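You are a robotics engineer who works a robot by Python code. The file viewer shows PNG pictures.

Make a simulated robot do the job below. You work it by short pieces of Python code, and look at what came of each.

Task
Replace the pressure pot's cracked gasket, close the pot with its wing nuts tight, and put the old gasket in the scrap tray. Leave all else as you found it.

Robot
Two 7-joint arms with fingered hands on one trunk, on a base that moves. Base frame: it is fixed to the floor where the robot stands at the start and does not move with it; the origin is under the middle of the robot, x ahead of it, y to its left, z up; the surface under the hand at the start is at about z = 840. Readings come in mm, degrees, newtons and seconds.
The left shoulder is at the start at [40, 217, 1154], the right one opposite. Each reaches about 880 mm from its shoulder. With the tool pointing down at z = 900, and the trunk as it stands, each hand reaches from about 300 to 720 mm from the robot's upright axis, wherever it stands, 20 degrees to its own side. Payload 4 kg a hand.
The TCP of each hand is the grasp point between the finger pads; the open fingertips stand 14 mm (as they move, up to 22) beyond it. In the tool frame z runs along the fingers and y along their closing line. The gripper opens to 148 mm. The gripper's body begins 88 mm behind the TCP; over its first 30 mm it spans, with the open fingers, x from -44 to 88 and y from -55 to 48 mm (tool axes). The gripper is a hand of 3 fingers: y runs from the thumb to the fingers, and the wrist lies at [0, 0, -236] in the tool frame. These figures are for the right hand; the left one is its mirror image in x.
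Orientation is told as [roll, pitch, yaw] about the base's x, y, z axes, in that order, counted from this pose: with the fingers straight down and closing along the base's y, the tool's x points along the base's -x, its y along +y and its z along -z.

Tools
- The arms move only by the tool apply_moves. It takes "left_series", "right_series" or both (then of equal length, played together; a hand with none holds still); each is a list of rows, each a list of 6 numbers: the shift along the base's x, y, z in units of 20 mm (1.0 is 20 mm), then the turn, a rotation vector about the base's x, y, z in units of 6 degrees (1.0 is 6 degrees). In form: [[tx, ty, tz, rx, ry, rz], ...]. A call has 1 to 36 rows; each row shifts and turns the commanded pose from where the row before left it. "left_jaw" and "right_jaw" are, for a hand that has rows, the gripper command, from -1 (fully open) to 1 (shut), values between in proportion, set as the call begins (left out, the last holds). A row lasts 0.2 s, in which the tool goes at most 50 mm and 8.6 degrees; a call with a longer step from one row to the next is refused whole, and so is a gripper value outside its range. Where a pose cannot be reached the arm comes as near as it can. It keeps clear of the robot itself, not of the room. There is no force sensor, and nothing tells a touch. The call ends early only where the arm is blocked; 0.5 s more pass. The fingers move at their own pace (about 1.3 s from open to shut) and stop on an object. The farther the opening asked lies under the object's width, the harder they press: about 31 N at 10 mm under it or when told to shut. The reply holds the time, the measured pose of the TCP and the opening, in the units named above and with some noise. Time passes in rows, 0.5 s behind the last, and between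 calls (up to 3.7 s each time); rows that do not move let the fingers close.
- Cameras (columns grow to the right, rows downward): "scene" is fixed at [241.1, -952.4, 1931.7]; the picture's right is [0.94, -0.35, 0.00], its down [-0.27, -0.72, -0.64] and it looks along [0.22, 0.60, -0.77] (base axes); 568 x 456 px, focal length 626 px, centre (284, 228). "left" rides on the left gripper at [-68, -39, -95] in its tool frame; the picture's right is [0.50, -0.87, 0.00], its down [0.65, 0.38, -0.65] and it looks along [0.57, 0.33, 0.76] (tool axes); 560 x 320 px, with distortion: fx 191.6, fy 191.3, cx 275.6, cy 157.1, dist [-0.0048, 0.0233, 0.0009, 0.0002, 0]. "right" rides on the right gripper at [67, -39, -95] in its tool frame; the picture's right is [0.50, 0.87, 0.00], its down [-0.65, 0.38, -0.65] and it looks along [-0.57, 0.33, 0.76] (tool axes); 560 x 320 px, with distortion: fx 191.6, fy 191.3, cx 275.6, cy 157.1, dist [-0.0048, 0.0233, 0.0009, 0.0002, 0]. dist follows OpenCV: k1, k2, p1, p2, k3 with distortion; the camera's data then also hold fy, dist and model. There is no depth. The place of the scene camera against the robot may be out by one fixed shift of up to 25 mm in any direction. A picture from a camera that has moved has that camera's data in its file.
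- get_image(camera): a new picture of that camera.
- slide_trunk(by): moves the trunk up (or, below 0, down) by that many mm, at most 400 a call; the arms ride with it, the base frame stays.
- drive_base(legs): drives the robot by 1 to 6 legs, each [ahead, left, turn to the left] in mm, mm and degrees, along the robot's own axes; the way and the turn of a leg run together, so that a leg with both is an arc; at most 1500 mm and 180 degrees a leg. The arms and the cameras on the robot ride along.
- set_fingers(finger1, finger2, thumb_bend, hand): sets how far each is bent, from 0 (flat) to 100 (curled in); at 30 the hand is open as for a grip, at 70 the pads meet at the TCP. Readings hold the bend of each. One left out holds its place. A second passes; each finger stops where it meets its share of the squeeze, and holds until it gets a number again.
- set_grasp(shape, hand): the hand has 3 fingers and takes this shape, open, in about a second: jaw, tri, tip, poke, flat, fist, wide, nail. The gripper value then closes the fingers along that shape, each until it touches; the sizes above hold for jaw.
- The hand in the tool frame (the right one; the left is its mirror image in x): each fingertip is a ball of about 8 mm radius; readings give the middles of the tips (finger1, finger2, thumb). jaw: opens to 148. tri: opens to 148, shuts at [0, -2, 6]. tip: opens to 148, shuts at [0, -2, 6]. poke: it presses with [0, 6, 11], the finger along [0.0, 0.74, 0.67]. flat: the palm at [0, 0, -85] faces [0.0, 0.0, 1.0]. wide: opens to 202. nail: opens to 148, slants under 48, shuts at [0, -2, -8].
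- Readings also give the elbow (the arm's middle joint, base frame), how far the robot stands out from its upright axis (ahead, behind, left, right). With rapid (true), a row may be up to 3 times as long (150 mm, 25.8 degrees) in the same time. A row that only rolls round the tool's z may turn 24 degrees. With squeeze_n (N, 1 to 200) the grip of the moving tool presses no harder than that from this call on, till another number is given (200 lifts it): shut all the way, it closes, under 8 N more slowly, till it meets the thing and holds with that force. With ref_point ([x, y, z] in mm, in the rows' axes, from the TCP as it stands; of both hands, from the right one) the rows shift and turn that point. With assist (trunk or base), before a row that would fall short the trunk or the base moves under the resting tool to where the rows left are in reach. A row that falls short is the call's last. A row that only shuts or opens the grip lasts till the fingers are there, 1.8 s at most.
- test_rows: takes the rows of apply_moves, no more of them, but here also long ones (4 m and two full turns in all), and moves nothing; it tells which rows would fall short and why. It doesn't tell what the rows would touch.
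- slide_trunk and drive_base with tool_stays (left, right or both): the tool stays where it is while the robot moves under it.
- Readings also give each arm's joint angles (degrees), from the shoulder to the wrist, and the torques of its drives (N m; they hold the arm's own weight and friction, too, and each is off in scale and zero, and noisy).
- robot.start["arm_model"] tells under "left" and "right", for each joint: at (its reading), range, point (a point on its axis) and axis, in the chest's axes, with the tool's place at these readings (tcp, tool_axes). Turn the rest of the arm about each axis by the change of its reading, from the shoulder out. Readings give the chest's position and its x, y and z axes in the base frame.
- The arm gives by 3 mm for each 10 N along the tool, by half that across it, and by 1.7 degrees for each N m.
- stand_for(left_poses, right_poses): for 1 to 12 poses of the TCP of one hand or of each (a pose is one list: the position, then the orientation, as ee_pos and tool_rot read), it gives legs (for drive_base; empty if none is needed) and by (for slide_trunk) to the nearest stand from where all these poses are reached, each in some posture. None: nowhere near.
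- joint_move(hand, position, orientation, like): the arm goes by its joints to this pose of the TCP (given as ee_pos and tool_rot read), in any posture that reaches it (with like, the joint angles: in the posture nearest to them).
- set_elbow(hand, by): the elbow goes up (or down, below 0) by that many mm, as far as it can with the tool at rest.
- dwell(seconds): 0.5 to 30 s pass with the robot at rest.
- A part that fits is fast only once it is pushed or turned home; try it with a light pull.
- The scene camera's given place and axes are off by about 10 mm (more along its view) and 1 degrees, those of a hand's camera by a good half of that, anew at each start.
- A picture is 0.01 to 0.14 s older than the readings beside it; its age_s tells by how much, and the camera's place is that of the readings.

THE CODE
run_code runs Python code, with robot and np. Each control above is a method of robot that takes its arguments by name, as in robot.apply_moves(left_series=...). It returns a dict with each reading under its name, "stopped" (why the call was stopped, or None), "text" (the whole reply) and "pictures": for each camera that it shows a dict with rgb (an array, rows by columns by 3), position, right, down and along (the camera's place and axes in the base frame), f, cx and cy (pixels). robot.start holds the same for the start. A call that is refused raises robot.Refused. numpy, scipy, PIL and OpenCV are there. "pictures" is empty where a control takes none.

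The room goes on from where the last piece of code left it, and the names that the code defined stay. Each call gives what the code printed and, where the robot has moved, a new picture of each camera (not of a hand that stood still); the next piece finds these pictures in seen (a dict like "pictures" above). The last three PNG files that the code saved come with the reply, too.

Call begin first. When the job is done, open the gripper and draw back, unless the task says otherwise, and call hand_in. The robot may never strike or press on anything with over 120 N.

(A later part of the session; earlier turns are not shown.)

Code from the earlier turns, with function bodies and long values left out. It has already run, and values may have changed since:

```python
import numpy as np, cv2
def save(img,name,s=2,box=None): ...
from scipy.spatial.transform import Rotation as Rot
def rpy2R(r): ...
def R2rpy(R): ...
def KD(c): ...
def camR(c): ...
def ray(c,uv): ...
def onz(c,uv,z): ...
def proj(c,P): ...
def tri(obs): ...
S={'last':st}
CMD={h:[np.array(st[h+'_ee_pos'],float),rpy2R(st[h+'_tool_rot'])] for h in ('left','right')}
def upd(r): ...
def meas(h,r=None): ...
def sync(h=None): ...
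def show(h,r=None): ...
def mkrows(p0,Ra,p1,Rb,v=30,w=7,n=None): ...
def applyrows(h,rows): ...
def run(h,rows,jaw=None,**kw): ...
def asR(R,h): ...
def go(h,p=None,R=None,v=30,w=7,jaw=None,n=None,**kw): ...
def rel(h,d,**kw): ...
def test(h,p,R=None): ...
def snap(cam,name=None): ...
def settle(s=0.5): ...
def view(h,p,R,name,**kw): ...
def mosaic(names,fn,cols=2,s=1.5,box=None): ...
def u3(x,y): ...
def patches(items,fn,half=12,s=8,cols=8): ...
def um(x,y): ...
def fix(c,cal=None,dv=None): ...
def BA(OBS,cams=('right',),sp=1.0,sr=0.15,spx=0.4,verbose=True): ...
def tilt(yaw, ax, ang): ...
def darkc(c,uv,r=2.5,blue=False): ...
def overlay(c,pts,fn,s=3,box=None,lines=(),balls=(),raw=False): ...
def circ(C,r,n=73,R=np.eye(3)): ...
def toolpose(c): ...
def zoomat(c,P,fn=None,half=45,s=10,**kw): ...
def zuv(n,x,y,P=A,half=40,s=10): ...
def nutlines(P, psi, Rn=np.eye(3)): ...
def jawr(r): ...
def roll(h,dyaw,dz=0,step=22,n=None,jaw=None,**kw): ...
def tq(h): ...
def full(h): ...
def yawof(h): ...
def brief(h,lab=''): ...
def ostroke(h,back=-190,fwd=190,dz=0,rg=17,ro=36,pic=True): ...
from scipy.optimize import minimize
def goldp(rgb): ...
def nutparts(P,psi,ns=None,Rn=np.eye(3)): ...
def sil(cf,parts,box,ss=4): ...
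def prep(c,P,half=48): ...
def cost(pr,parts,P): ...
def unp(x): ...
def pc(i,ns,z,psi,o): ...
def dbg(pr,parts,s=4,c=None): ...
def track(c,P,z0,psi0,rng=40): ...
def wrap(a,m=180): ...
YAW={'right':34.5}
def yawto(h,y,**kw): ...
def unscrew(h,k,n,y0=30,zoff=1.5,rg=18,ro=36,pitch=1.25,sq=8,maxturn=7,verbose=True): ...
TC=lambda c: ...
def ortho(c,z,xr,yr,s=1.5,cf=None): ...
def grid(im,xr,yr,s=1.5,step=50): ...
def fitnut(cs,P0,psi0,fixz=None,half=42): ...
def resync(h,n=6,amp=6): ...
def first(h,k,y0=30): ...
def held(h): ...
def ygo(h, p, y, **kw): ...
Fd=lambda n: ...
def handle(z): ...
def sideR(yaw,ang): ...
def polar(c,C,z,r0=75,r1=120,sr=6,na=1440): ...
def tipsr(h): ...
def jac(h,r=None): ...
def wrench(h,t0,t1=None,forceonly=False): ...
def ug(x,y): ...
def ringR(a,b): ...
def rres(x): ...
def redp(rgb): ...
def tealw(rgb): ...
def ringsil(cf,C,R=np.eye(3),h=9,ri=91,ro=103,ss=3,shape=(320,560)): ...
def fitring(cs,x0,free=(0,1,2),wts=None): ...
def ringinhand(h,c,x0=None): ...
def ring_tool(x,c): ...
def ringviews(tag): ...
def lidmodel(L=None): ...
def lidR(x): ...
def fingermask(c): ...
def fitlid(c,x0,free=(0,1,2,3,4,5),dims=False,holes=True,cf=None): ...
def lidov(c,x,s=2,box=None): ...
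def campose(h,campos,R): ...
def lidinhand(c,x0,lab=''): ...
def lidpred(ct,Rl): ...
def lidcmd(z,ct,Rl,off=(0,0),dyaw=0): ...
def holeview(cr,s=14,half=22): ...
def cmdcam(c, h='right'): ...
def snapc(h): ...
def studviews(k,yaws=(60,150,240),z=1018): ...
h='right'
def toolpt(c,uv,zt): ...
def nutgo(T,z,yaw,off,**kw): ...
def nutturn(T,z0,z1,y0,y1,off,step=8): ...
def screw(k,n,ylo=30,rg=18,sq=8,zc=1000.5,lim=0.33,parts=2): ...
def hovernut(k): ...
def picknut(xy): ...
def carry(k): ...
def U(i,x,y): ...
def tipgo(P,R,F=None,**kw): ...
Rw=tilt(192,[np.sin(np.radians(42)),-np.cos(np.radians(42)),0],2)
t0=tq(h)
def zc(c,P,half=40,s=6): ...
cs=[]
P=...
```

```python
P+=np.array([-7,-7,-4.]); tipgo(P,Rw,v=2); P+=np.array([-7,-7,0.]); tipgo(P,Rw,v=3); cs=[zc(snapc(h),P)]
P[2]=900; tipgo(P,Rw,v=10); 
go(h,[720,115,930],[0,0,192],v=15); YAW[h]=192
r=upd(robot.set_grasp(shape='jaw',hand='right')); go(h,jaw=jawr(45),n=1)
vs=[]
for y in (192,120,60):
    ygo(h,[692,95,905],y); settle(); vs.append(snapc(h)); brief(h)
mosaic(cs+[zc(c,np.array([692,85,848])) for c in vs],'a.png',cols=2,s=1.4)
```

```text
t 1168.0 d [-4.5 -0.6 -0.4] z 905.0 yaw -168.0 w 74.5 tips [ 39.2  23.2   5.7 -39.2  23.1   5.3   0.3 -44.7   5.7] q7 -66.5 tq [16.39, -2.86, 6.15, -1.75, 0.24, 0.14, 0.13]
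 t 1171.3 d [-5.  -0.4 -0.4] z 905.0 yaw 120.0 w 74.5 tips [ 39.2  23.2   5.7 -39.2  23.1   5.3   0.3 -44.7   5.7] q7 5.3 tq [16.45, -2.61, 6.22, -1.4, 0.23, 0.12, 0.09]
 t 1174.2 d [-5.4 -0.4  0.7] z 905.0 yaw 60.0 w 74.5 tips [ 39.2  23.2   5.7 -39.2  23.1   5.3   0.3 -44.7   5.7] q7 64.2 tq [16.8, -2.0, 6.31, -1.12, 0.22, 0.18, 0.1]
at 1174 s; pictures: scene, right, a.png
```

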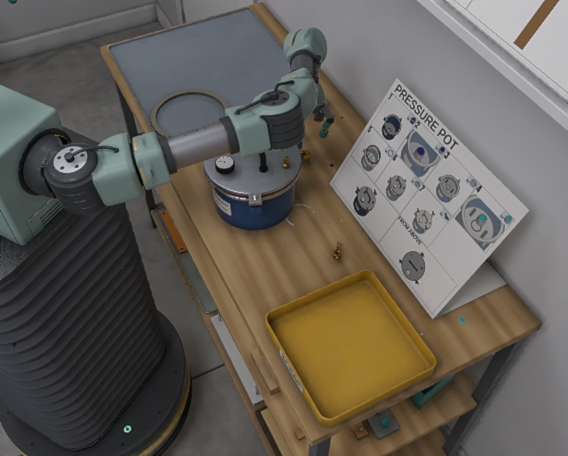

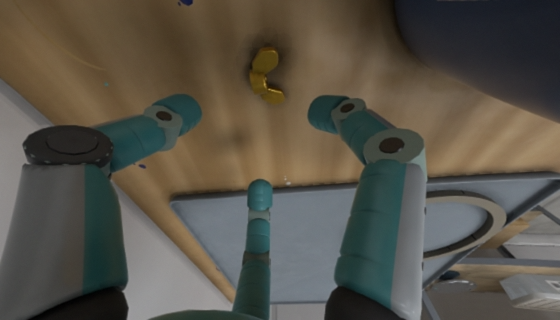

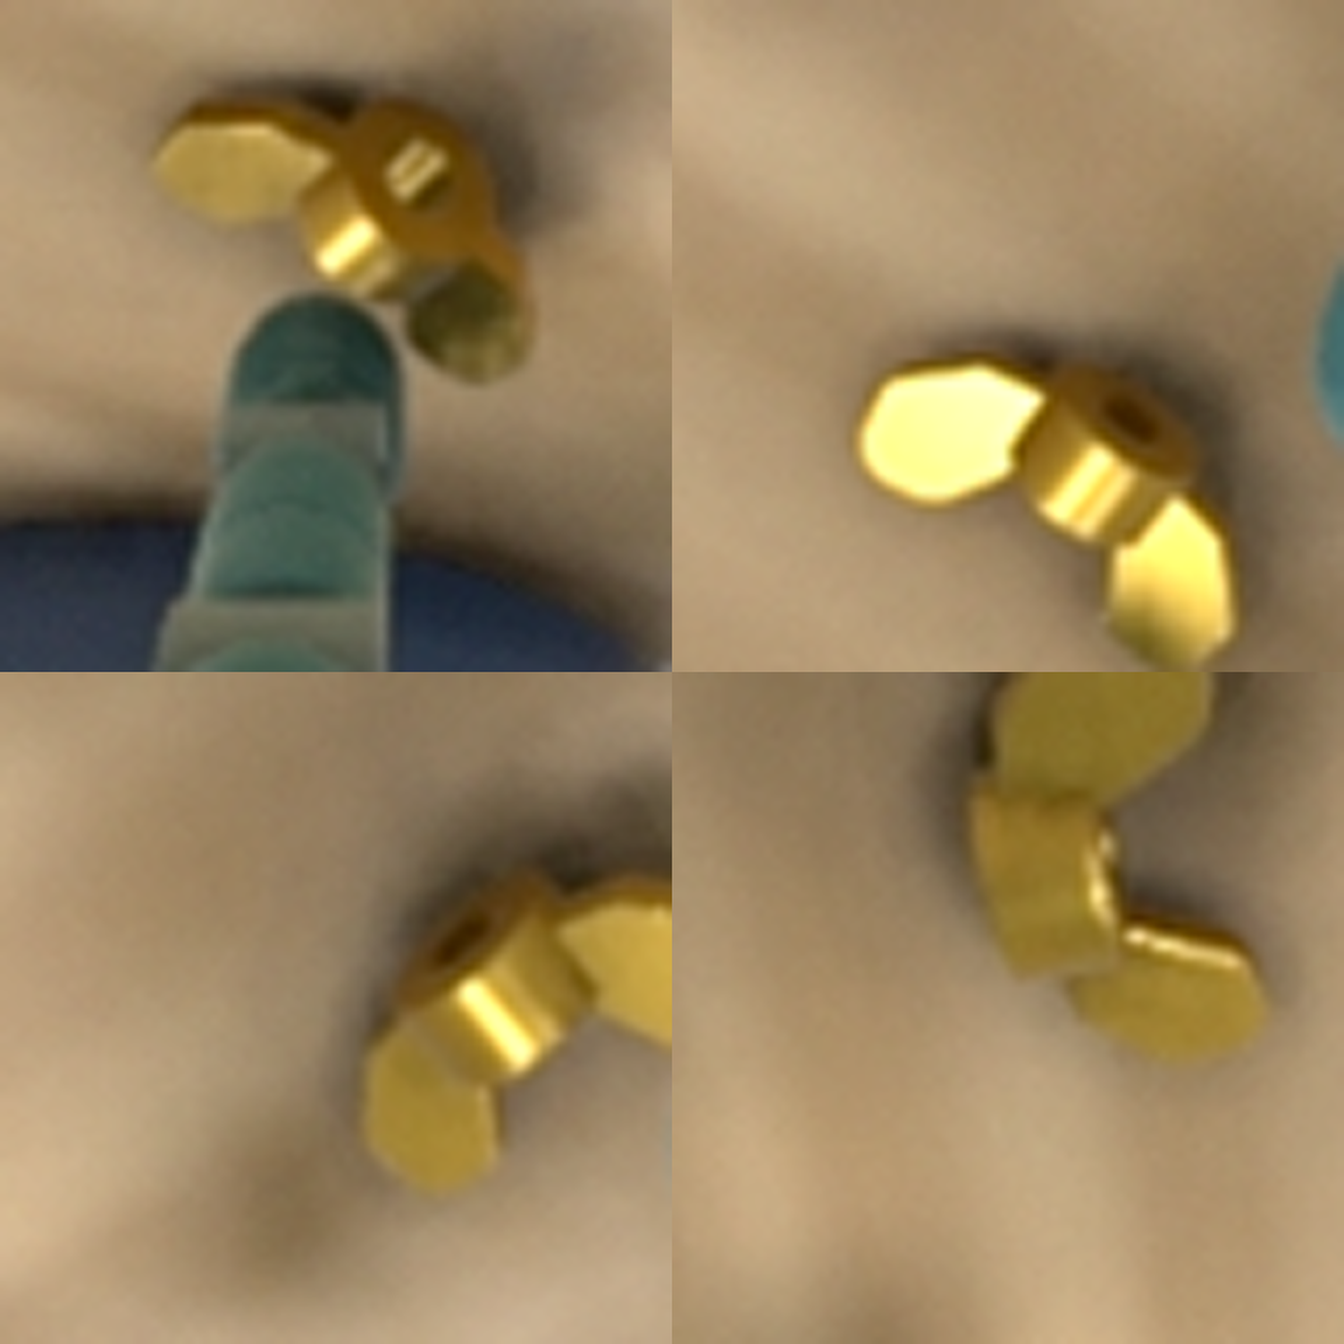

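```python
old=CMD[h][0].copy(); resync(h,6); dl=CMD[h][0]-old
for c in vs: c['cmd']=(c['cmd'][0]+dl,c['cmd'][1])
def prep2(c,P,half=45):
    cf=cmdcam(c); u,v=proj(cf,P)[0]
    box=np.array([max(0,int(u-half)),max(0,int(v-half)),min(560,int(u+half)),min(320,int(v+half))])
    rgb=c['rgb'][box[1]:box[3],box[0]:box[2]]; g=goldp(rgb)
    a=rgb.astype(float); teal=((a[...,1]-a[...,0])>8)&((a[...,1]-a[...,2])>-10)
    wt=1-cv2.dilate(teal.astype(np.uint8),np.ones((3,3),np.uint8)).astype(float)
    return cf,box,g,wt
def Rnut(az,el,rl):
    a=np.array([np.cos(np.radians(el))*np.cos(np.radians(az)),np.cos(np.radians(el))*np.sin(np.radians(az)),np.sin(np.radians(el))])
    u=np.array([-np.sin(np.radians(az)),np.cos(np.radians(az)),0]); u=Rot.from_rotvec(a*rl,degrees=True).apply(u)
    return np.c_[u,np.cross(a,u),a]
def fit6(cs,P0,az,el,rl,ns=None):
    prs=[prep2(c,P0) for c in cs]
    def f(x):
        parts=nutparts(x[:3],0,ns,Rnut(*x[3:6])); return sum(float((((sil(pr[0],parts,pr[1])-pr[2])**2)*pr[3]).sum()) for pr in prs)
    x=np.r_[P0,az,el,rl]
    for it in range(2):
        s=minimize(f,x,method='Nelder-Mead',options=dict(xatol=.05,fatol=.05,maxfev=700,initial_simplex=x+np.vstack([np.zeros(6),np.diag([4,4,3,12,12,12])]))); x=s.x
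    return x,s.fun,[dbg(pr,nutparts(x[:3],0,ns,Rnut(*x[3:6]))) for pr in prs]
NS2=dict(r=9.3,h=10.5,t=1.8,W=np.array([[8.5,-9],[15.5,-8],[23,-1],[24.5,7],[21,12.5],[14,12],[8,3]],float))
x,f,ims=fit6(vs,np.array([685,72,849.]),190,-10,0,NS2); print(x,f); mosaic(ims,'a.png',cols=3,s=1.3)
```

```text
resync right [-4.7 -0.5  0.3] sd [0.6 0.8 0.6] [-0.38, -0.25, -0.09]
[682.4  68.7 849.4 190.6   0.5  18.1] 150.2149996227137
at 1181 s; pictures: scene, a.png
```

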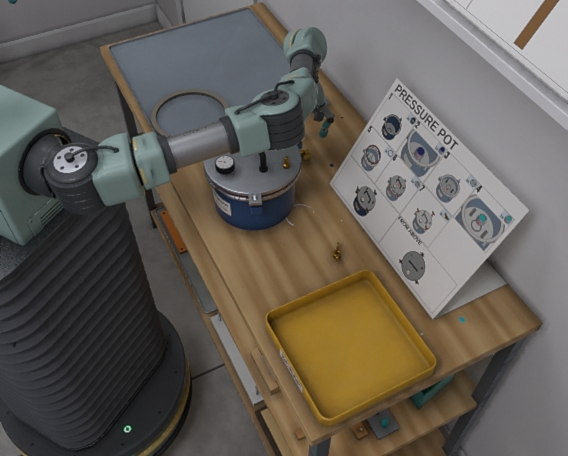

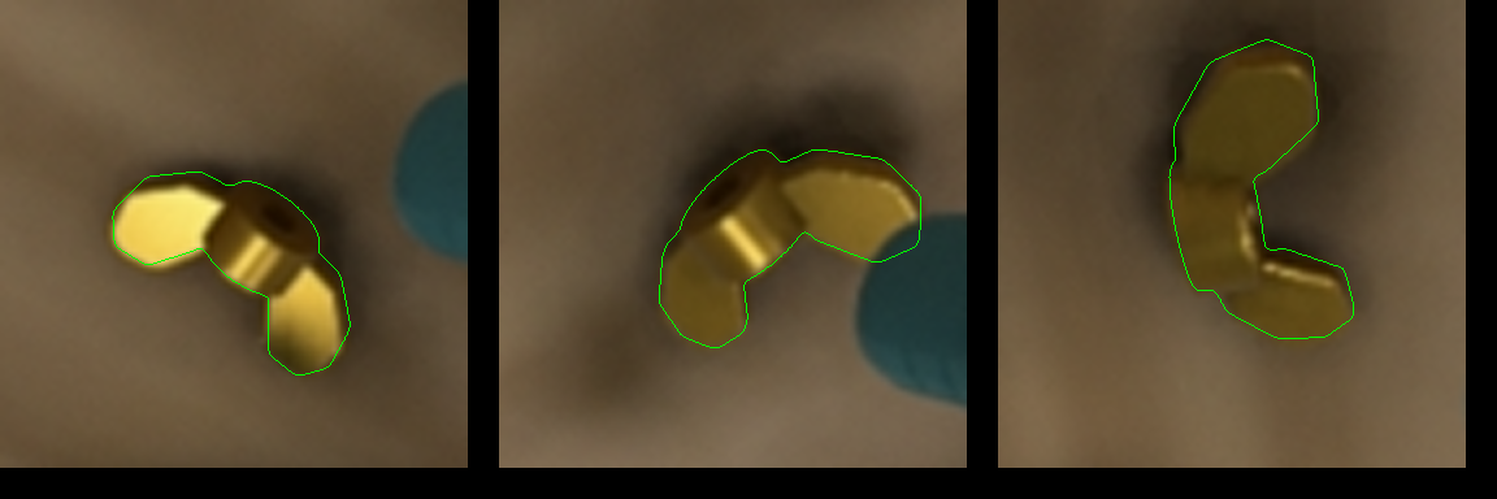

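```python
NP=x.copy(); az=x[3]; bd=-np.array([np.cos(np.radians(az)),np.sin(np.radians(az)),0]); B0=x[:3]+10.3*bd
yw=az+90-30
go(h,[682,115,915],v=10); yawto(h,yw,step=20); print(YAW)
Rr=asR([0,0,yw],h); F2j=np.array([-39.2,23.0,0])
P=B0-2.5*bd; P[2]=882; tipgo(P,Rr,F2j,v=8); settle(); t0=tq(h); c=snapc(h); brief(h); cs=[zc(c,B0+[0,0,8],30,8)]
for z in (878,876,874.5,873):
    P[2]=z; tipgo(P,Rr,F2j,n=1); F=wrench(h,t0,forceonly=True); brief(h,str(F)); cs.append(zc(snapc(h),B0+[0,0,8],30,8))
    if F[2]>3: break
mosaic(cs,'a.png',cols=3,s=1)
```

```text
{'right': np.float64(250.59335006424283), 'left': np.float64(139.9)}
 t 1186.8 d [0.3 0.1 0.4] z 882.0 yaw -109.4 w 74.5 tips [ 39.2  23.2   5.7 -39.2  23.1   5.3   0.3 -44.7   5.7] q7 -122.9 tq [16.95, -2.47, 5.94, -1.96, 0.27, 0.18, 0.12]
[0.5 0.  0.1] t 1187.8 d [-0.9 -1.5 -1.3] z 878.0 yaw -109.4 w 74.5 tips [ 39.2  23.2   5.7 -39.2  23.1   5.3   0.3 -44.7   5.7] q7 -122.8 tq [16.63, -2.52, 6.12, -1.87, 0.36, 0.27, 0.09]
[-0.4 -0.1  0.6] t 1188.4 d [-0.6 -0.9  0. ] z 876.0 yaw -109.4 w 74.5 tips [ 39.2  23.2   5.7 -39.2  23.1   5.3   0.3 -44.7   5.7] q7 -122.6 tq [16.76, -1.41, 5.87, -1.56, 0.21, 0.07, 0.17]
[-0.  -0.5  0.4] t 1188.8 d [ 0.7 -1.   1. ] z 874.5 yaw -109.4 w 74.5 tips [ 39.2  23.2   5.7 -39.2  23.1   5.3   0.3 -44.7   5.7] q7 -122.7 tq [16.71, -2.42, 6.09, -2.02, 0.34, 0.1, 0.08]
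[-0.4 -0.1  0.7] t 1189.2 d [-0.1 -1.3 -0.3] z 873.0 yaw -109.4 w 74.5 tips [ 39.2  23.2   5.7 -39.2  23.1   5.3   0.3 -44.7   5.7] q7 -122.4 tq [16.67, -1.5, 5.98, -1.54, 0.2, 0.07, 0.17]
at 1189 s; pictures: scene, right, a.png
```

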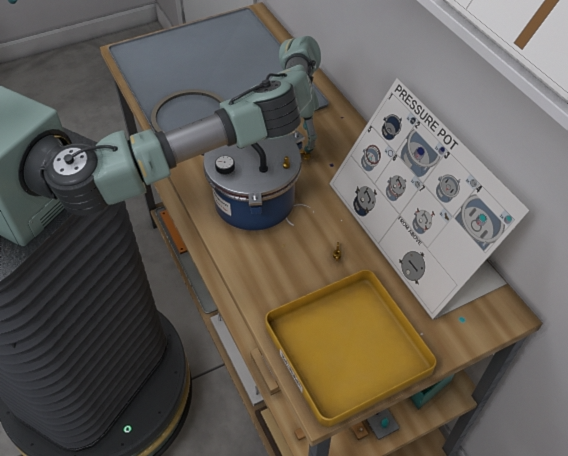

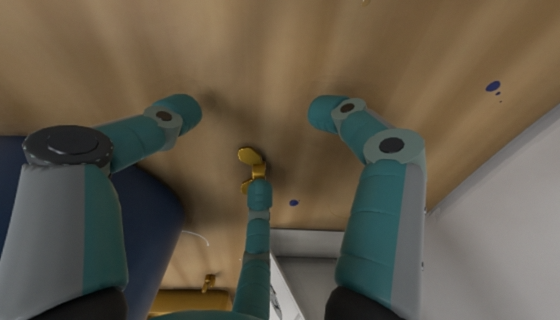

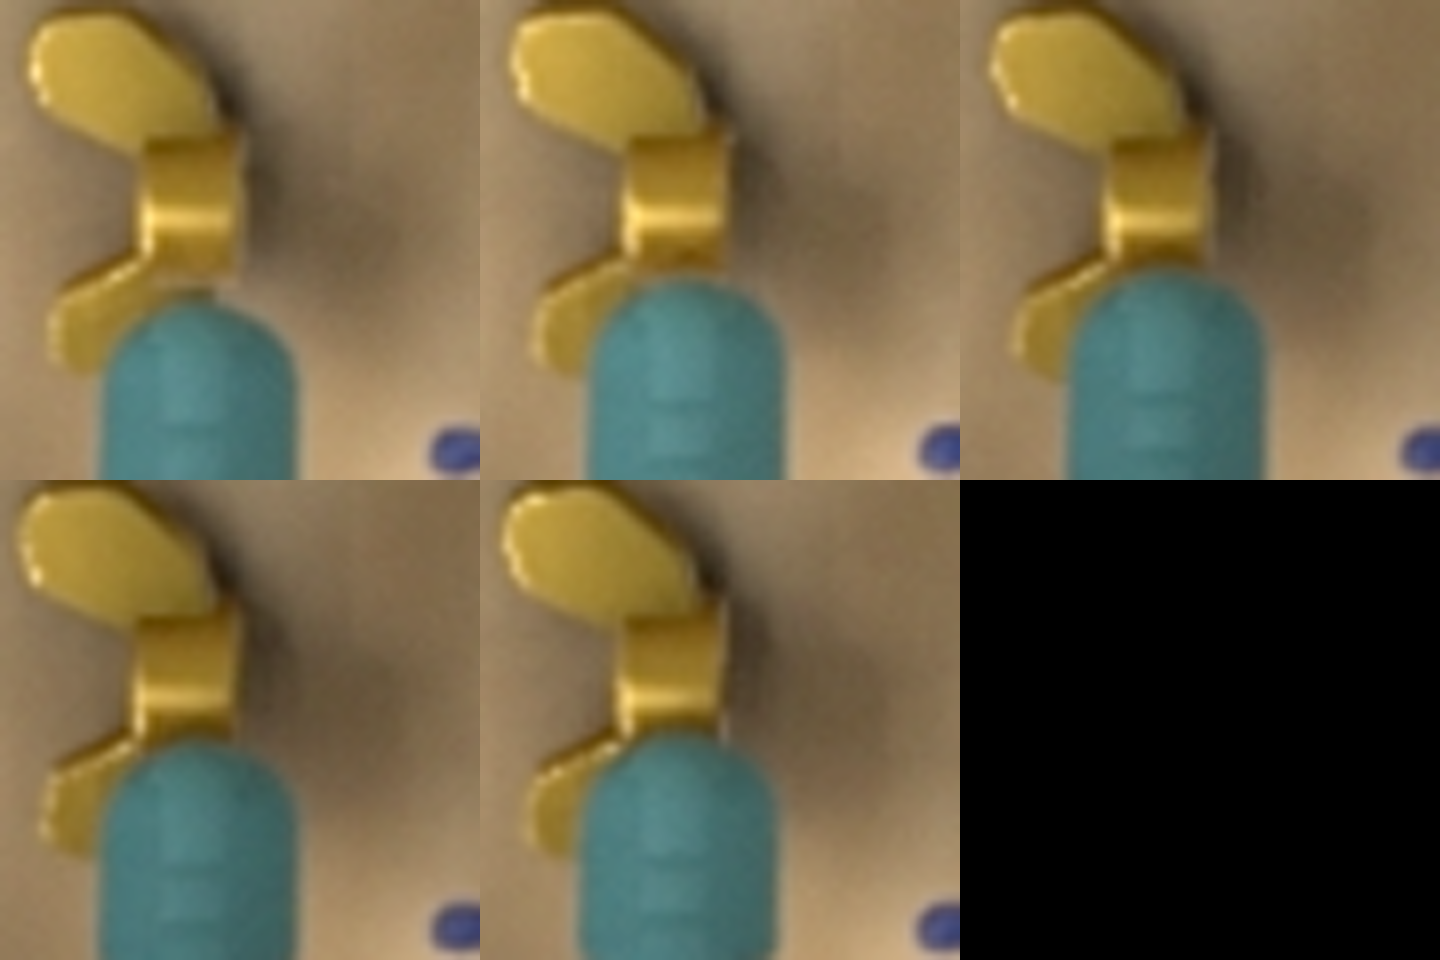

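```python
cs=[]; P+=1.0*bd
for z in (872,871,870,869):
    P[2]=z; tipgo(P,Rr,F2j,n=1); F=wrench(h,t0,forceonly=True); brief(h,str(F))
    if F[2]>3: break
cs.append(zc(snapc(h),B0+[0,0,8]+5*bd,36,6))
if F[2]>2:
  for d,dz in ((4,0),(4,0),(4,-0.3),(4,-0.9),(3,-0.8)):
    P+=d*bd+[0,0,dz]; tipgo(P,Rr,F2j,v=2); F=wrench(h,t0,forceonly=True); brief(h,str(F)); cs.append(zc(snapc(h),B0+[0,0,8]+5*bd,36,6))
mosaic(cs,'a.png',cols=3,s=1)
```

```text
[-0.4 -0.2  2.2] t 1189.7 d [ 0.2 -0.6 -0.1] z 872.0 yaw -109.4 w 74.5 tips [ 39.2  23.2   5.7 -40.5  21.6   5.8   0.3 -44.7   5.7] q7 -122.9 tq [15.98, -2.21, 5.29, -1.99, 0.26, 0.07, 0.06]
[-0.9 -0.8  2.7] t 1190.0 d [ 0.4 -0.5  0.7] z 871.0 yaw -109.4 w 74.5 tips [ 39.2  23.2   5.7 -39.6  21.3   6.1   0.3 -44.7   5.7] q7 -122.9 tq [15.82, -2.35, 5.44, -2.12, 0.2, -0.08, 0.06]
[-1.2 -1.6  4.6] t 1190.4 d [ 0.4 -0.4  1.5] z 870.0 yaw -109.4 w 74.2 tips [ 39.2  23.2   5.7 -40.   22.1   6.3   0.3 -44.7   5.7] q7 -122.9 tq [15.18, -2.47, 5.19, -1.37, 0.18, -0.24, 0.14]
[-1.2 -1.1  5.8] t 1191.2 d [-0.5 -0.2  2.4] z 870.0 yaw -109.4 w 74.4 tips [ 39.2  23.2   5.7 -38.3  22.    4.8   0.3 -44.7   5.7] q7 -123.9 tq [14.53, -2.22, 4.41, -1.88, 0.24, -0.21, 0.03]
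[ 0.  -0.2  0.2] t 1192.3 d [ 0.8  1.5 -0.1] z 870.0 yaw -109.4 w 73.8 tips [ 39.2  23.2   5.7 -36.2  26.2   6.9   0.3 -44.7   5.7] q7 -125.1 tq [17.03, -1.36, 5.9, -1.61, 0.35, 0.1, 0.15]
[ 0.3  0.3 -0.1] t 1193.5 d [ 0.5 -0.4  0. ] z 869.7 yaw -109.4 w 74.4 tips [ 39.2  23.2   5.7 -38.5  22.4   5.9   0.3 -44.7   5.7] q7 -126.2 tq [16.94, -2.16, 5.76, -2.1, 0.35, 0.25, 0.09]
[ 0.2  0.5 -0.2] t 1194.4 d [ 0.9 -1.   0.9] z 868.8 yaw -109.4 w 74.4 tips [ 39.2  23.2   5.7 -38.5  22.4   5.9   0.3 -44.7   5.7] q7 -127.2 tq [17.13, -2.08, 5.6, -2.16, 0.32, 0.24, 0.1]
[-0.   0.3 -0.1] t 1195.1 d [ 0.2 -1.  -0.1] z 868.0 yaw -109.4 w 74.4 tips [ 39.2  23.2   5.7 -38.5  22.4   5.9   0.3 -44.7   5.7] q7 -128.3 tq [17.21, -1.92, 5.52, -2.21, 0.31, 0.17, 0.09]
at 1195 s; pictures: scene, right, a.png
```

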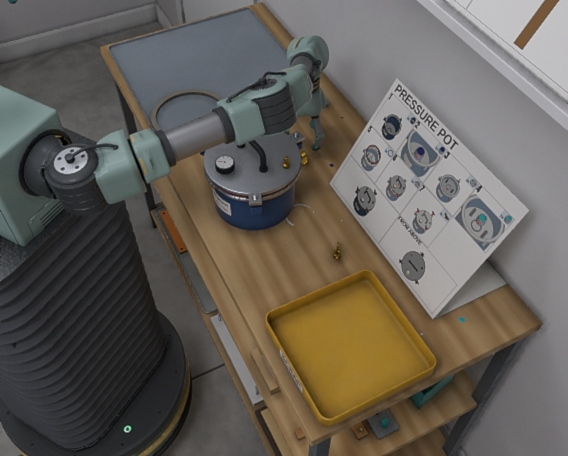

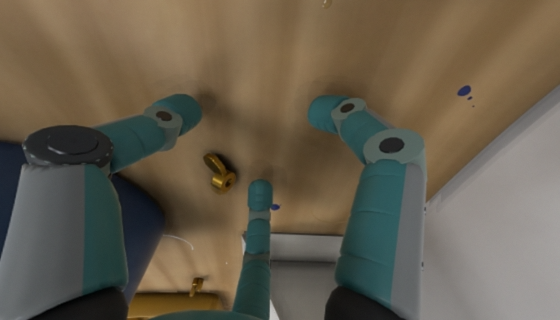

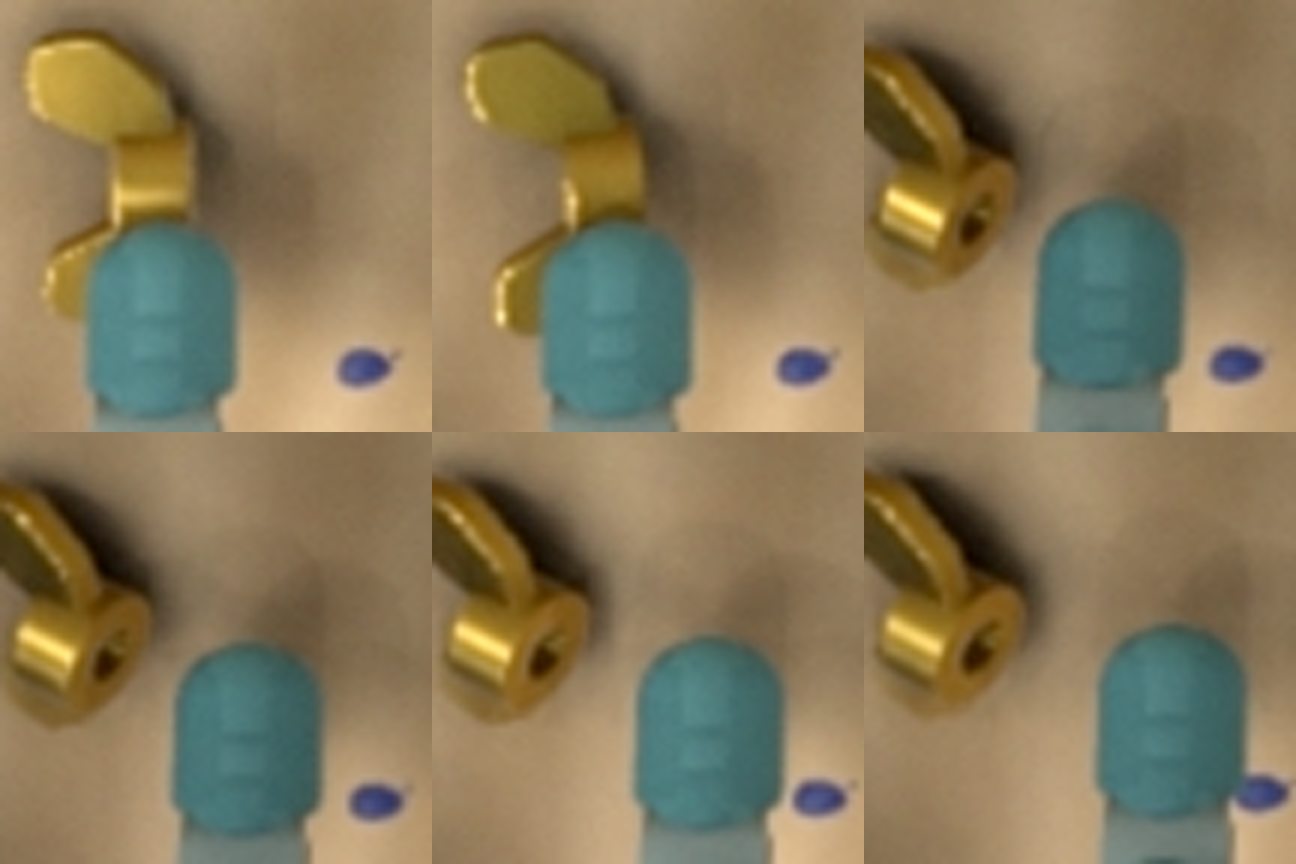

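```python
def looknut(P,yaws,z=905,r=45):
    vs=[]
    for y in yaws:
        ygo(h,[P[0],P[1],z],y,jaw=jawr(r),w=8.4); settle(); vs.append(snapc(h))
    return vs
rel(h,[0,0,35],v=10)
vs=looknut((688,92),(230,165,100))
x,f,ims=fit6(vs,np.array([668,66,848.]),190,-22,0,NS2); print(x,f); mosaic(ims,'a.png',cols=3,s=1.3); brief(h)
```

```text
[673.9  64.5 846.7 187.1 -26.9  -1.3] 113.5873830650426
 t 1203.5 d [1.1 0.9 1.3] z 905.0 yaw 100.0 w 74.4 tips [ 39.2  23.2   5.7 -38.5  22.4   5.9   0.3 -44.7   5.7] q7 23.9 tq [16.54, -2.22, 6.22, -1.38, 0.22, 0.13, 0.09]
at 1204 s; pictures: scene, right, a.png
```

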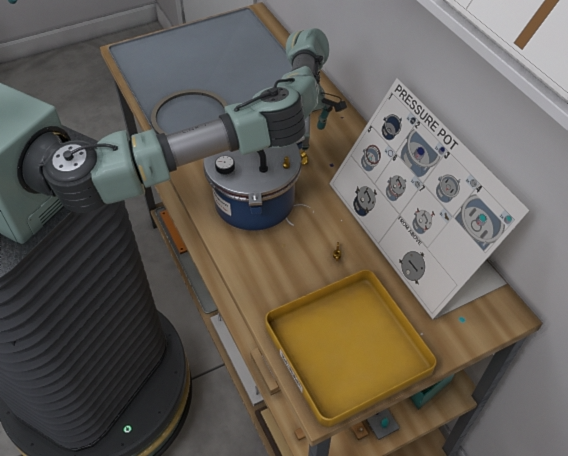

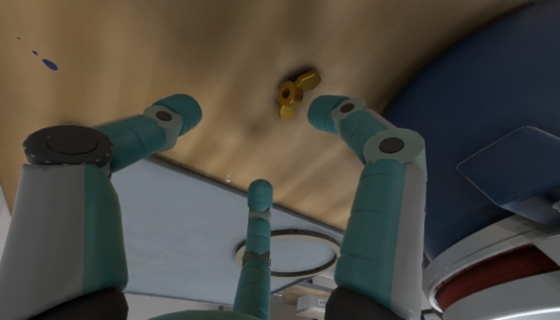

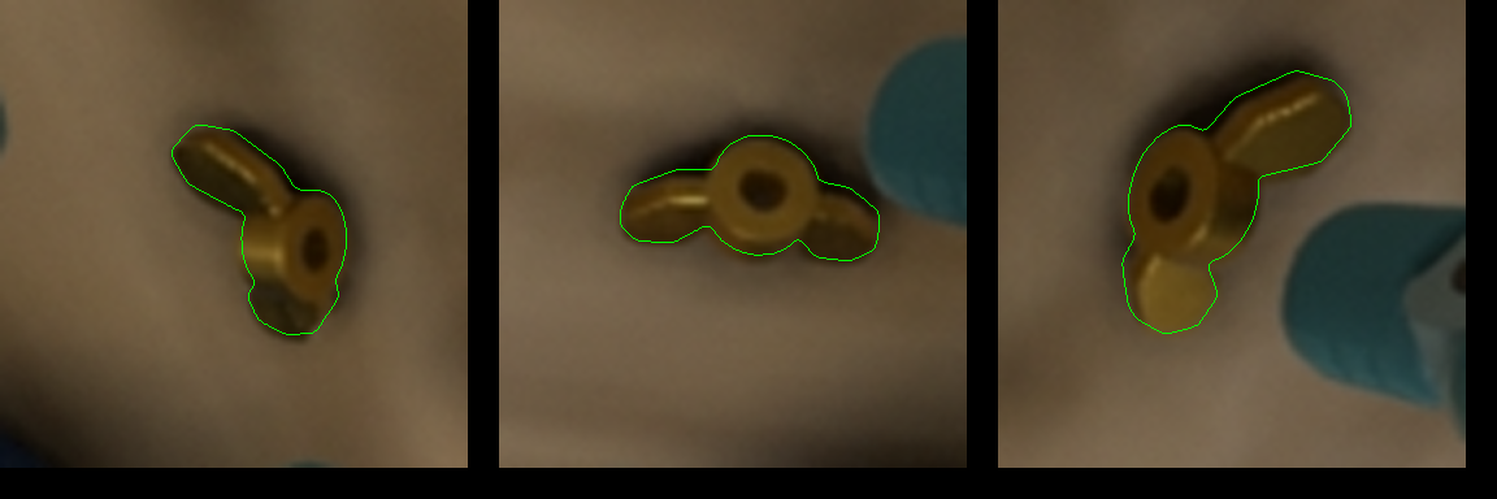

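```python
def rollup(x,path,z0=873.0,pre=1.0,d0=0.0,F=np.array([0.3,-44.7,0]),dy=90):
    az=x[3]; bd=-np.array([np.cos(np.radians(az)),np.sin(np.radians(az)),0]); yw=az+dy
    Rr=asR([0,0,yw],h); P0=x[:3]-d0*bd; P0[2]=0
    p=P0-Rr@F; ygo(h,[p[0],p[1],905],yw,w=8.4)
    tipgo(P0+[0,0,880],Rr,F,v=8); settle(); t0=tq(h); Z=x[:3]+[0,0,8]+12*bd; cs=[zc(snapc(h),Z,40,4)]
    for s,z in path:
        tipgo(P0+s*bd+[0,0,z0+z-26.4-pre],Rr,F,v=2.2); Fo=wrench(h,t0,forceonly=True); print(s,Fo,S['last']['right_fingertips'][2]); cs.append(zc(snapc(h),Z,40,4))
    mosaic(cs,'a.png',cols=4,s=1)
path=[(0,27.5),(5.6,27.3),(9.5,26.4),(12.8,27.1),(16.2,27.5),(19.7,27.5),(22.6,27.1),(26.9,26.0),(30.2,24.6),(35,26)]
rollup(x,path)
```

```text
0 [-0.2 -0.6  0.7] [0.3, -44.7, 5.7]
5.6 [0.2 0.1 0.2] [0.3, -44.7, 5.7]
9.5 [0.1 0.6 1.7] [-0.1, -43.7, 5.9]
12.8 [ 0.1  0.9 -1.1] [-0.2, -44.0, 6.1]
16.2 [ 0.4  0.5 -0.2] [-0.2, -44.0, 6.1]
19.7 [ 0.3  0.4 -0.2] [-0.2, -44.0, 6.1]
22.6 [ 0.3  0.6 -0.4] [-0.2, -44.0, 6.1]
26.9 [-0.2  0.5 -0.1] [-0.2, -44.0, 6.1]
30.2 [ 0.1  0.6 -0.4] [-0.2, -44.0, 6.1]
35 [-0.4  1.1 -1.2] [-0.2, -44.0, 6.1]
at 1221 s; pictures: scene, right, a.png
```

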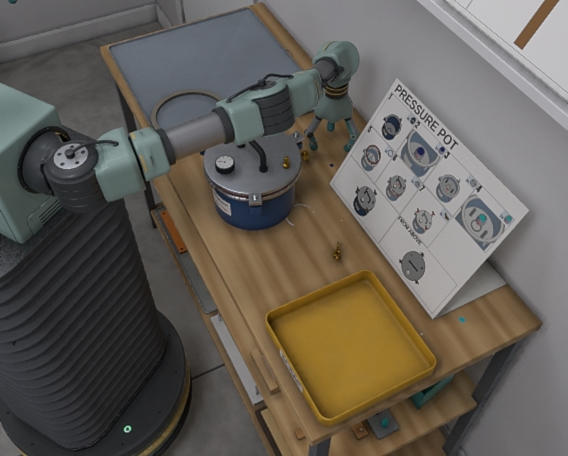

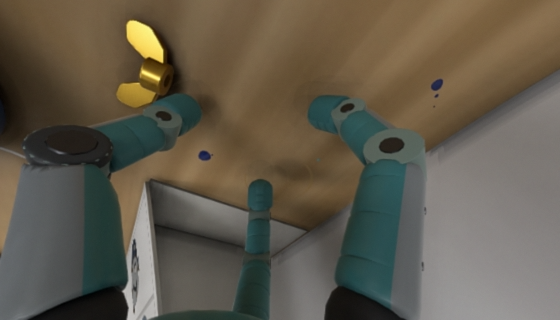

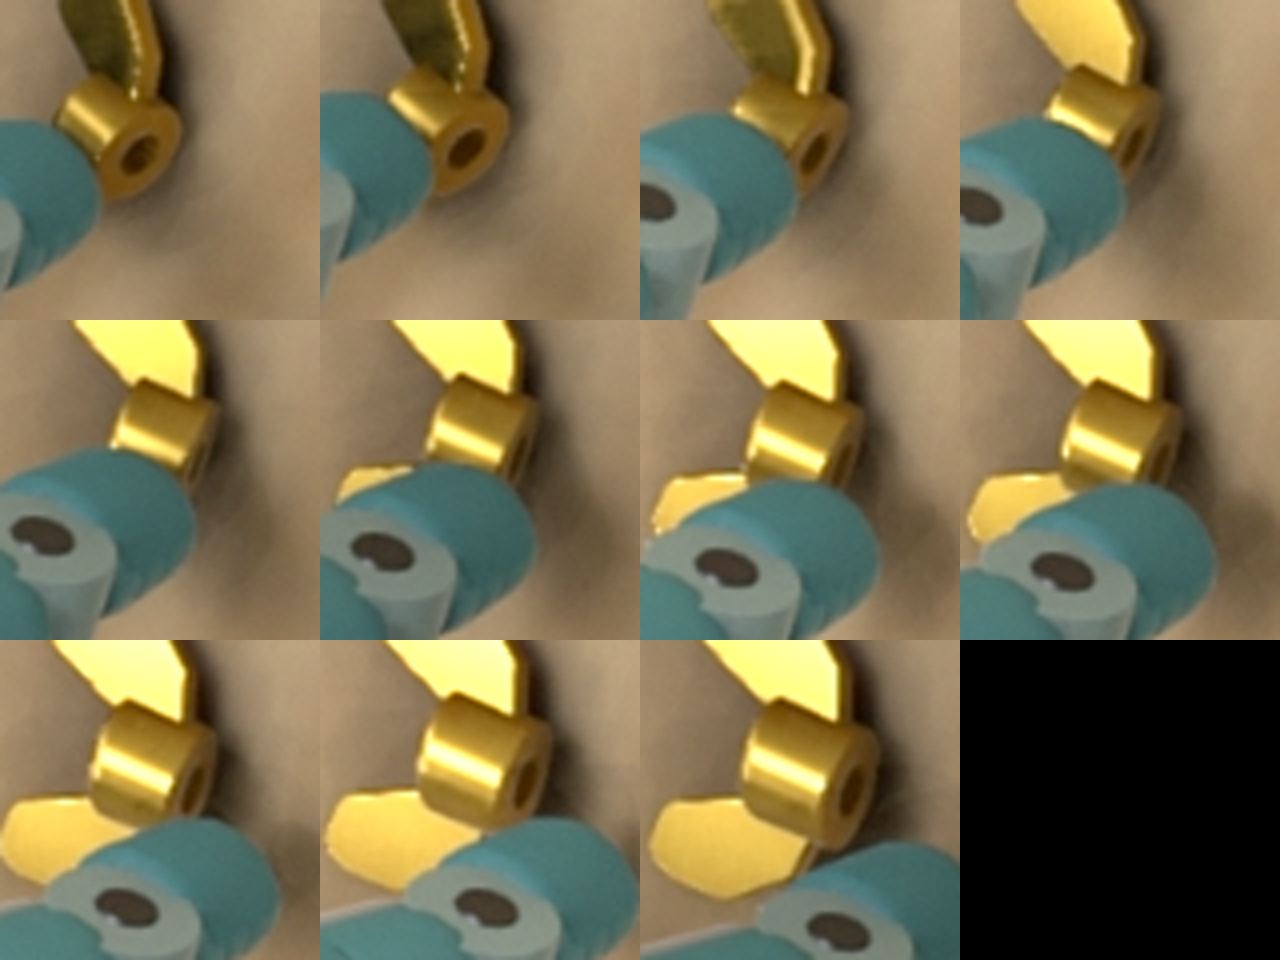

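```python
rel(h,[0,0,33],v=10)
vs=looknut((700,80),(277,200,130))
x,f,ims=fit6(vs,np.array([678,65,849.]),187,0,0,NS2); print(x,f); mosaic(ims,'b.png',cols=3,s=1.3)
Ft=np.array([0.0,-44.5,0]); az=x[3]; bd=-np.array([np.cos(np.radians(az)),np.sin(np.radians(az)),0]); yw=az+90
Rr=asR([0,0,yw],h); P0=x[:3]+(10.3-6.5)*bd; P0[2]=0
if abs(x[4])<6 and yw<286:
    p=P0-Rr@Ft; ygo(h,[p[0],p[1],905],yw,w=8.4)
    tipgo(P0+[0,0,878],Rr,Ft,v=8); settle(); t0=tq(h); Z=x[:3]+[0,0,4]+10*bd; cs=[zc(snapc(h),Z,50,4)]
    for s,z in ((0,871),(3,871),(6,871),(9,871)):
        tipgo(P0+s*bd+[0,0,z],Rr,Ft,v=2.2); Fo=wrench(h,t0,forceonly=True); print(s,Fo,S['last']['right_fingertips'][2]); cs.append(zc(snapc(h),Z,50,4))
    mosaic(cs,'a.png',cols=3,s=1)
```

```text
[678.4  66.7 847.7 189.    4.3  16.3] 169.11387207723368
0 [-0.3 -0.5  0.6] [-0.2, -44.0, 6.1]
3 [-0.   0.   0.7] [-0.2, -44.0, 6.1]
6 [-0.6 -0.1  1.2] [-0.2, -44.0, 6.1]
9 [-0.4  0.2  1. ] [-0.2, -44.0, 6.1]
at 1242 s; pictures: scene, right, b.png, a.png
```

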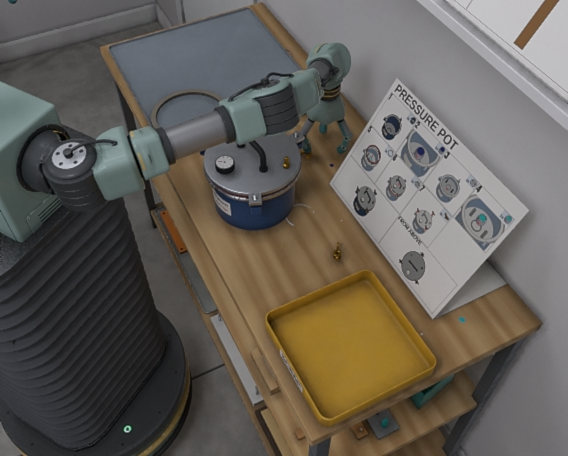

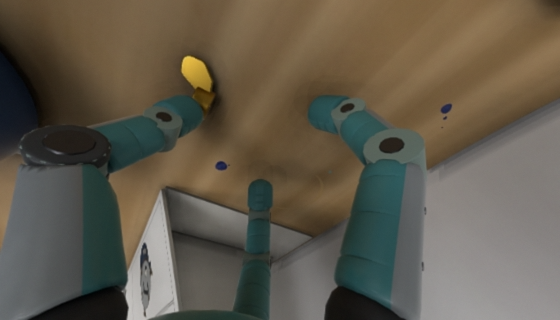

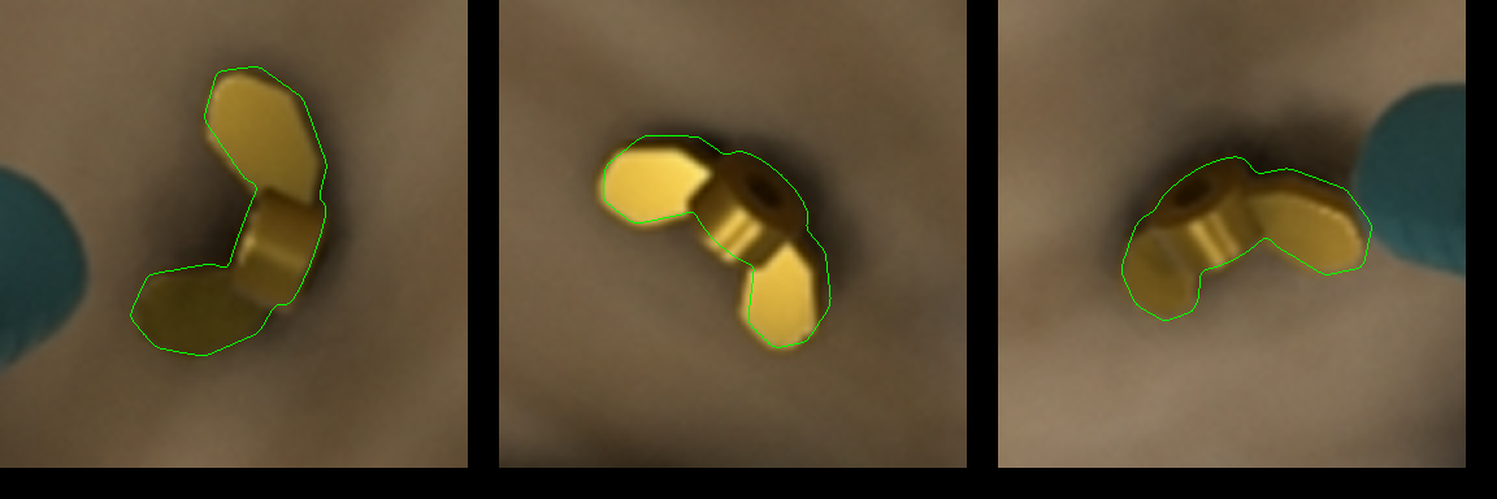

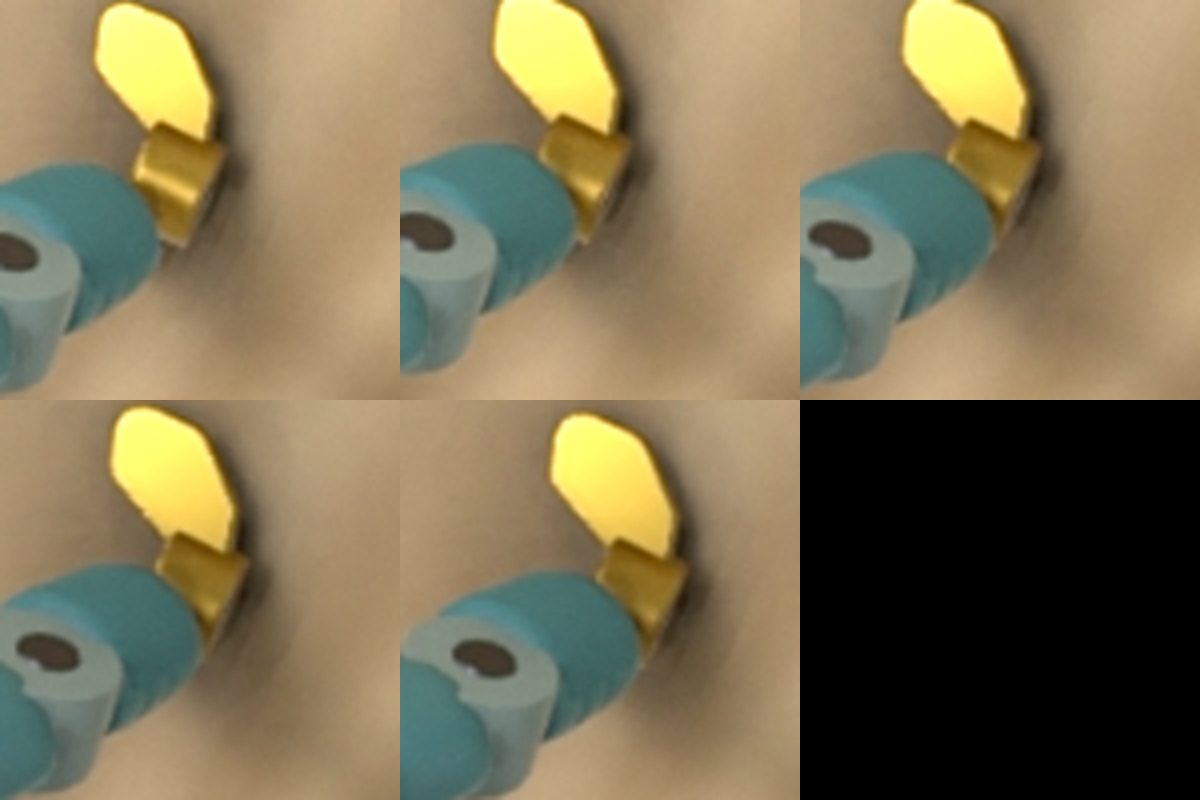

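```python
def lowest(x):
    return min(q[:,2].min() for q in nutparts(x[:3],0,NS2,Rnut(*x[3:6]))[:1])
def fit1(c,x0,zt=839.6):
    pr=prep2(c,x0[:3],48); a=c['rgb'][pr[1][1]:pr[1][3],pr[1][0]:pr[1][2]].astype(float)
    wt=pr[3]*(1-cv2.dilate(((np.abs(a[...,0]-a[...,2])<14)).astype(np.uint8),np.ones((3,3),np.uint8)))
    def f(x):
        parts=nutparts(x[:3],0,NS2,Rnut(*x[3:6])); return float((((sil(pr[0],parts,pr[1])-pr[2])**2)*wt).sum())+5*(parts[0][:,2].min()-zt)**2+0.03*(x[3]-x0[3])**2+0.02*(x[5]-x0[5])**2
    x=x0.copy()
    for it in range(2):
        s=minimize(f,x,method='Nelder-Mead',options=dict(xatol=.05,fatol=.05,maxfev=500,initial_simplex=x+np.vstack([np.zeros(6),np.diag([2,2,1.5,6,10,6])]))); x=s.x
    return x,s.fun,dbg(pr,nutparts(x[:3],0,NS2,Rnut(*x[3:6])))
def ballrel(x):
    p,R=CMD[h]; b=p+R@np.array([0,-44.3,5.9]); q=(b-x[:3])@Rnut(x[3],x[4],0); return np.array([q[0],q[1],q[2]+10.3])   # side, height over axis, d
xx=x.copy(); xx[:3]+=8*bd; xx,f,im=fit1(snapc(h),xx); print(xx,f,ballrel(xx)); cs=[im]
s=9
tipgo(P0+s*bd+[0,0,873.5],Rr,Ft,n=1); s+=2; tipgo(P0+s*bd+[0,0,873.5],Rr,Ft,n=1); 
for ds,z in ((0,870.3),(2.5,870.3),(2.5,870.3)):
    s+=ds; tipgo(P0+s*bd+[0,0,z],Rr,Ft,v=2.2); Fo=wrench(h,t0,forceonly=True); xx[:3]+=0.7*ds*bd; xx,f,im=fit1(snapc(h),xx); print(s,Fo,xx,round(f),ballrel(xx)); cs.append(im)
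mosaic(cs,'a.png',cols=4,s=1)
```

```text
[686.9  68.8 848.9 186.4  -1.2   6. ] 44.9662691881975 [ 0.5 16.1  5.7]
11 [-0.9 -0.1  3.3] [686.7  68.7 849.1 183.8   1.2   5.9] 39 [ 0.1 15.4  4.2]
13.5 [-1.9  0.3  2.7] [689.2  68.8 848.8 183.9   0.    5.6] 38 [-0.2 15.6  3.8]
16.0 [-2.1  0.1  3.9] [691.   69.5 848.8 184.2  -0.9   3.5] 41 [ 0.1 15.4  2.9]
at 1246 s; pictures: scene, right, a.png
```

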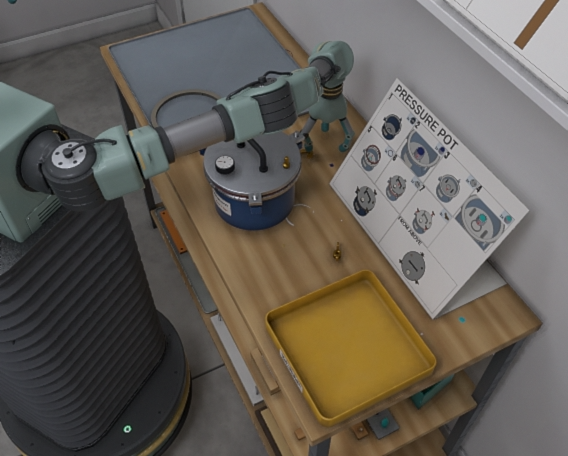

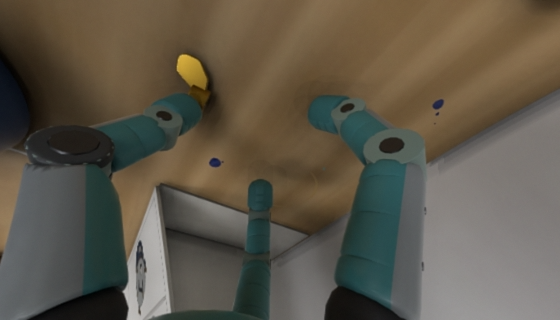

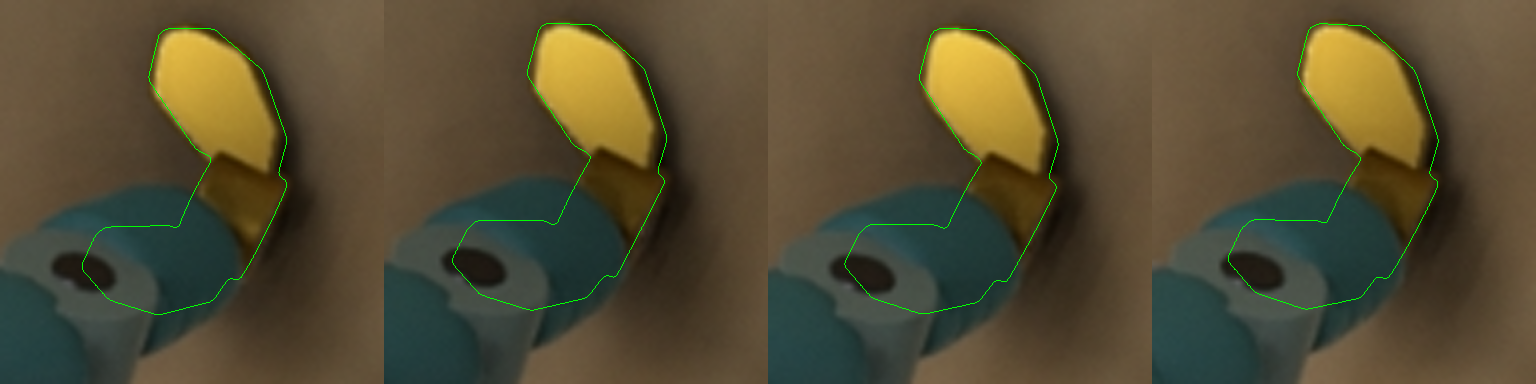

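```python
rel(h,[0,0,33],v=8)
vs=looknut((715,85),(250,150,50))
x,f,ims=fit6(vs,np.array([691,69,849.]),184,0,10,NS2); print(x,f)
F1=np.array([39.2,22.9,0]); 
def ballrel(x,F):
    p,R=CMD[h]; b=p+R@(F+[0,0,5.8]); q=(b-x[:3])@Rnut(x[3],x[4],0); return np.array([q[0],q[1],q[2]+10.3])
def U2(a): return np.array([np.cos(np.radians(a)),np.sin(np.radians(a)),0])
az=x[3]; yw=az-150; Pb=x[:3]-(10.3-5.5)*U2(az); Pb[2]=0
cs=[]
if abs(x[4])<7:
    Rr=asR([0,0,yw],h); p=Pb-Rr@F1; ygo(h,[p[0],p[1],905],yw,w=8.4)
    tipgo(Pb+[0,0,877],Rr,F1,v=8); settle(); t0=tq(h)
    tipgo(Pb+[0,0,870.7],Rr,F1,v=2.2); xx,f,im=fit1(snapc(h),x); print(wrench(h,t0,forceonly=True),xx,round(f),ballrel(xx,F1)); cs.append(im)
    for i in range(2):
        nutturn(Pb,870.7,870.7,yw,yw+28,F1,step=4); yw+=28; xx[3]+=28; xx[:2]=(Pb+4.8*U2(xx[3]))[:2]
        xx,f,im=fit1(snapc(h),xx); print(yw,wrench(h,t0,forceonly=True),xx,round(f),ballrel(xx,F1)); cs.append(im)
mosaic(ims+cs,'a.png',cols=3,s=1.2)
```

```text
[690.1  68.5 849.2 188.1   1.2  18.1] 128.26116662492106
[-0.3 -0.4  4.6] [691.3  69.4 848.8 186.8  -6.1  12.8] 24 [ 0.6 15.7  5.1]
66.10104619832475 [-0.1 -0.   3.6] [689.8  67.7 849.  192.8   0.3  20.7] 43 [-0.3 15.9  5.2]
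94.10104619832475 [-0.1  0.   3.5] [690.4  67.9 848.9 195.6  -0.8  20.9] 74 [-0.  15.9  5.5]
at 1265 s; pictures: scene, right, a.png
```

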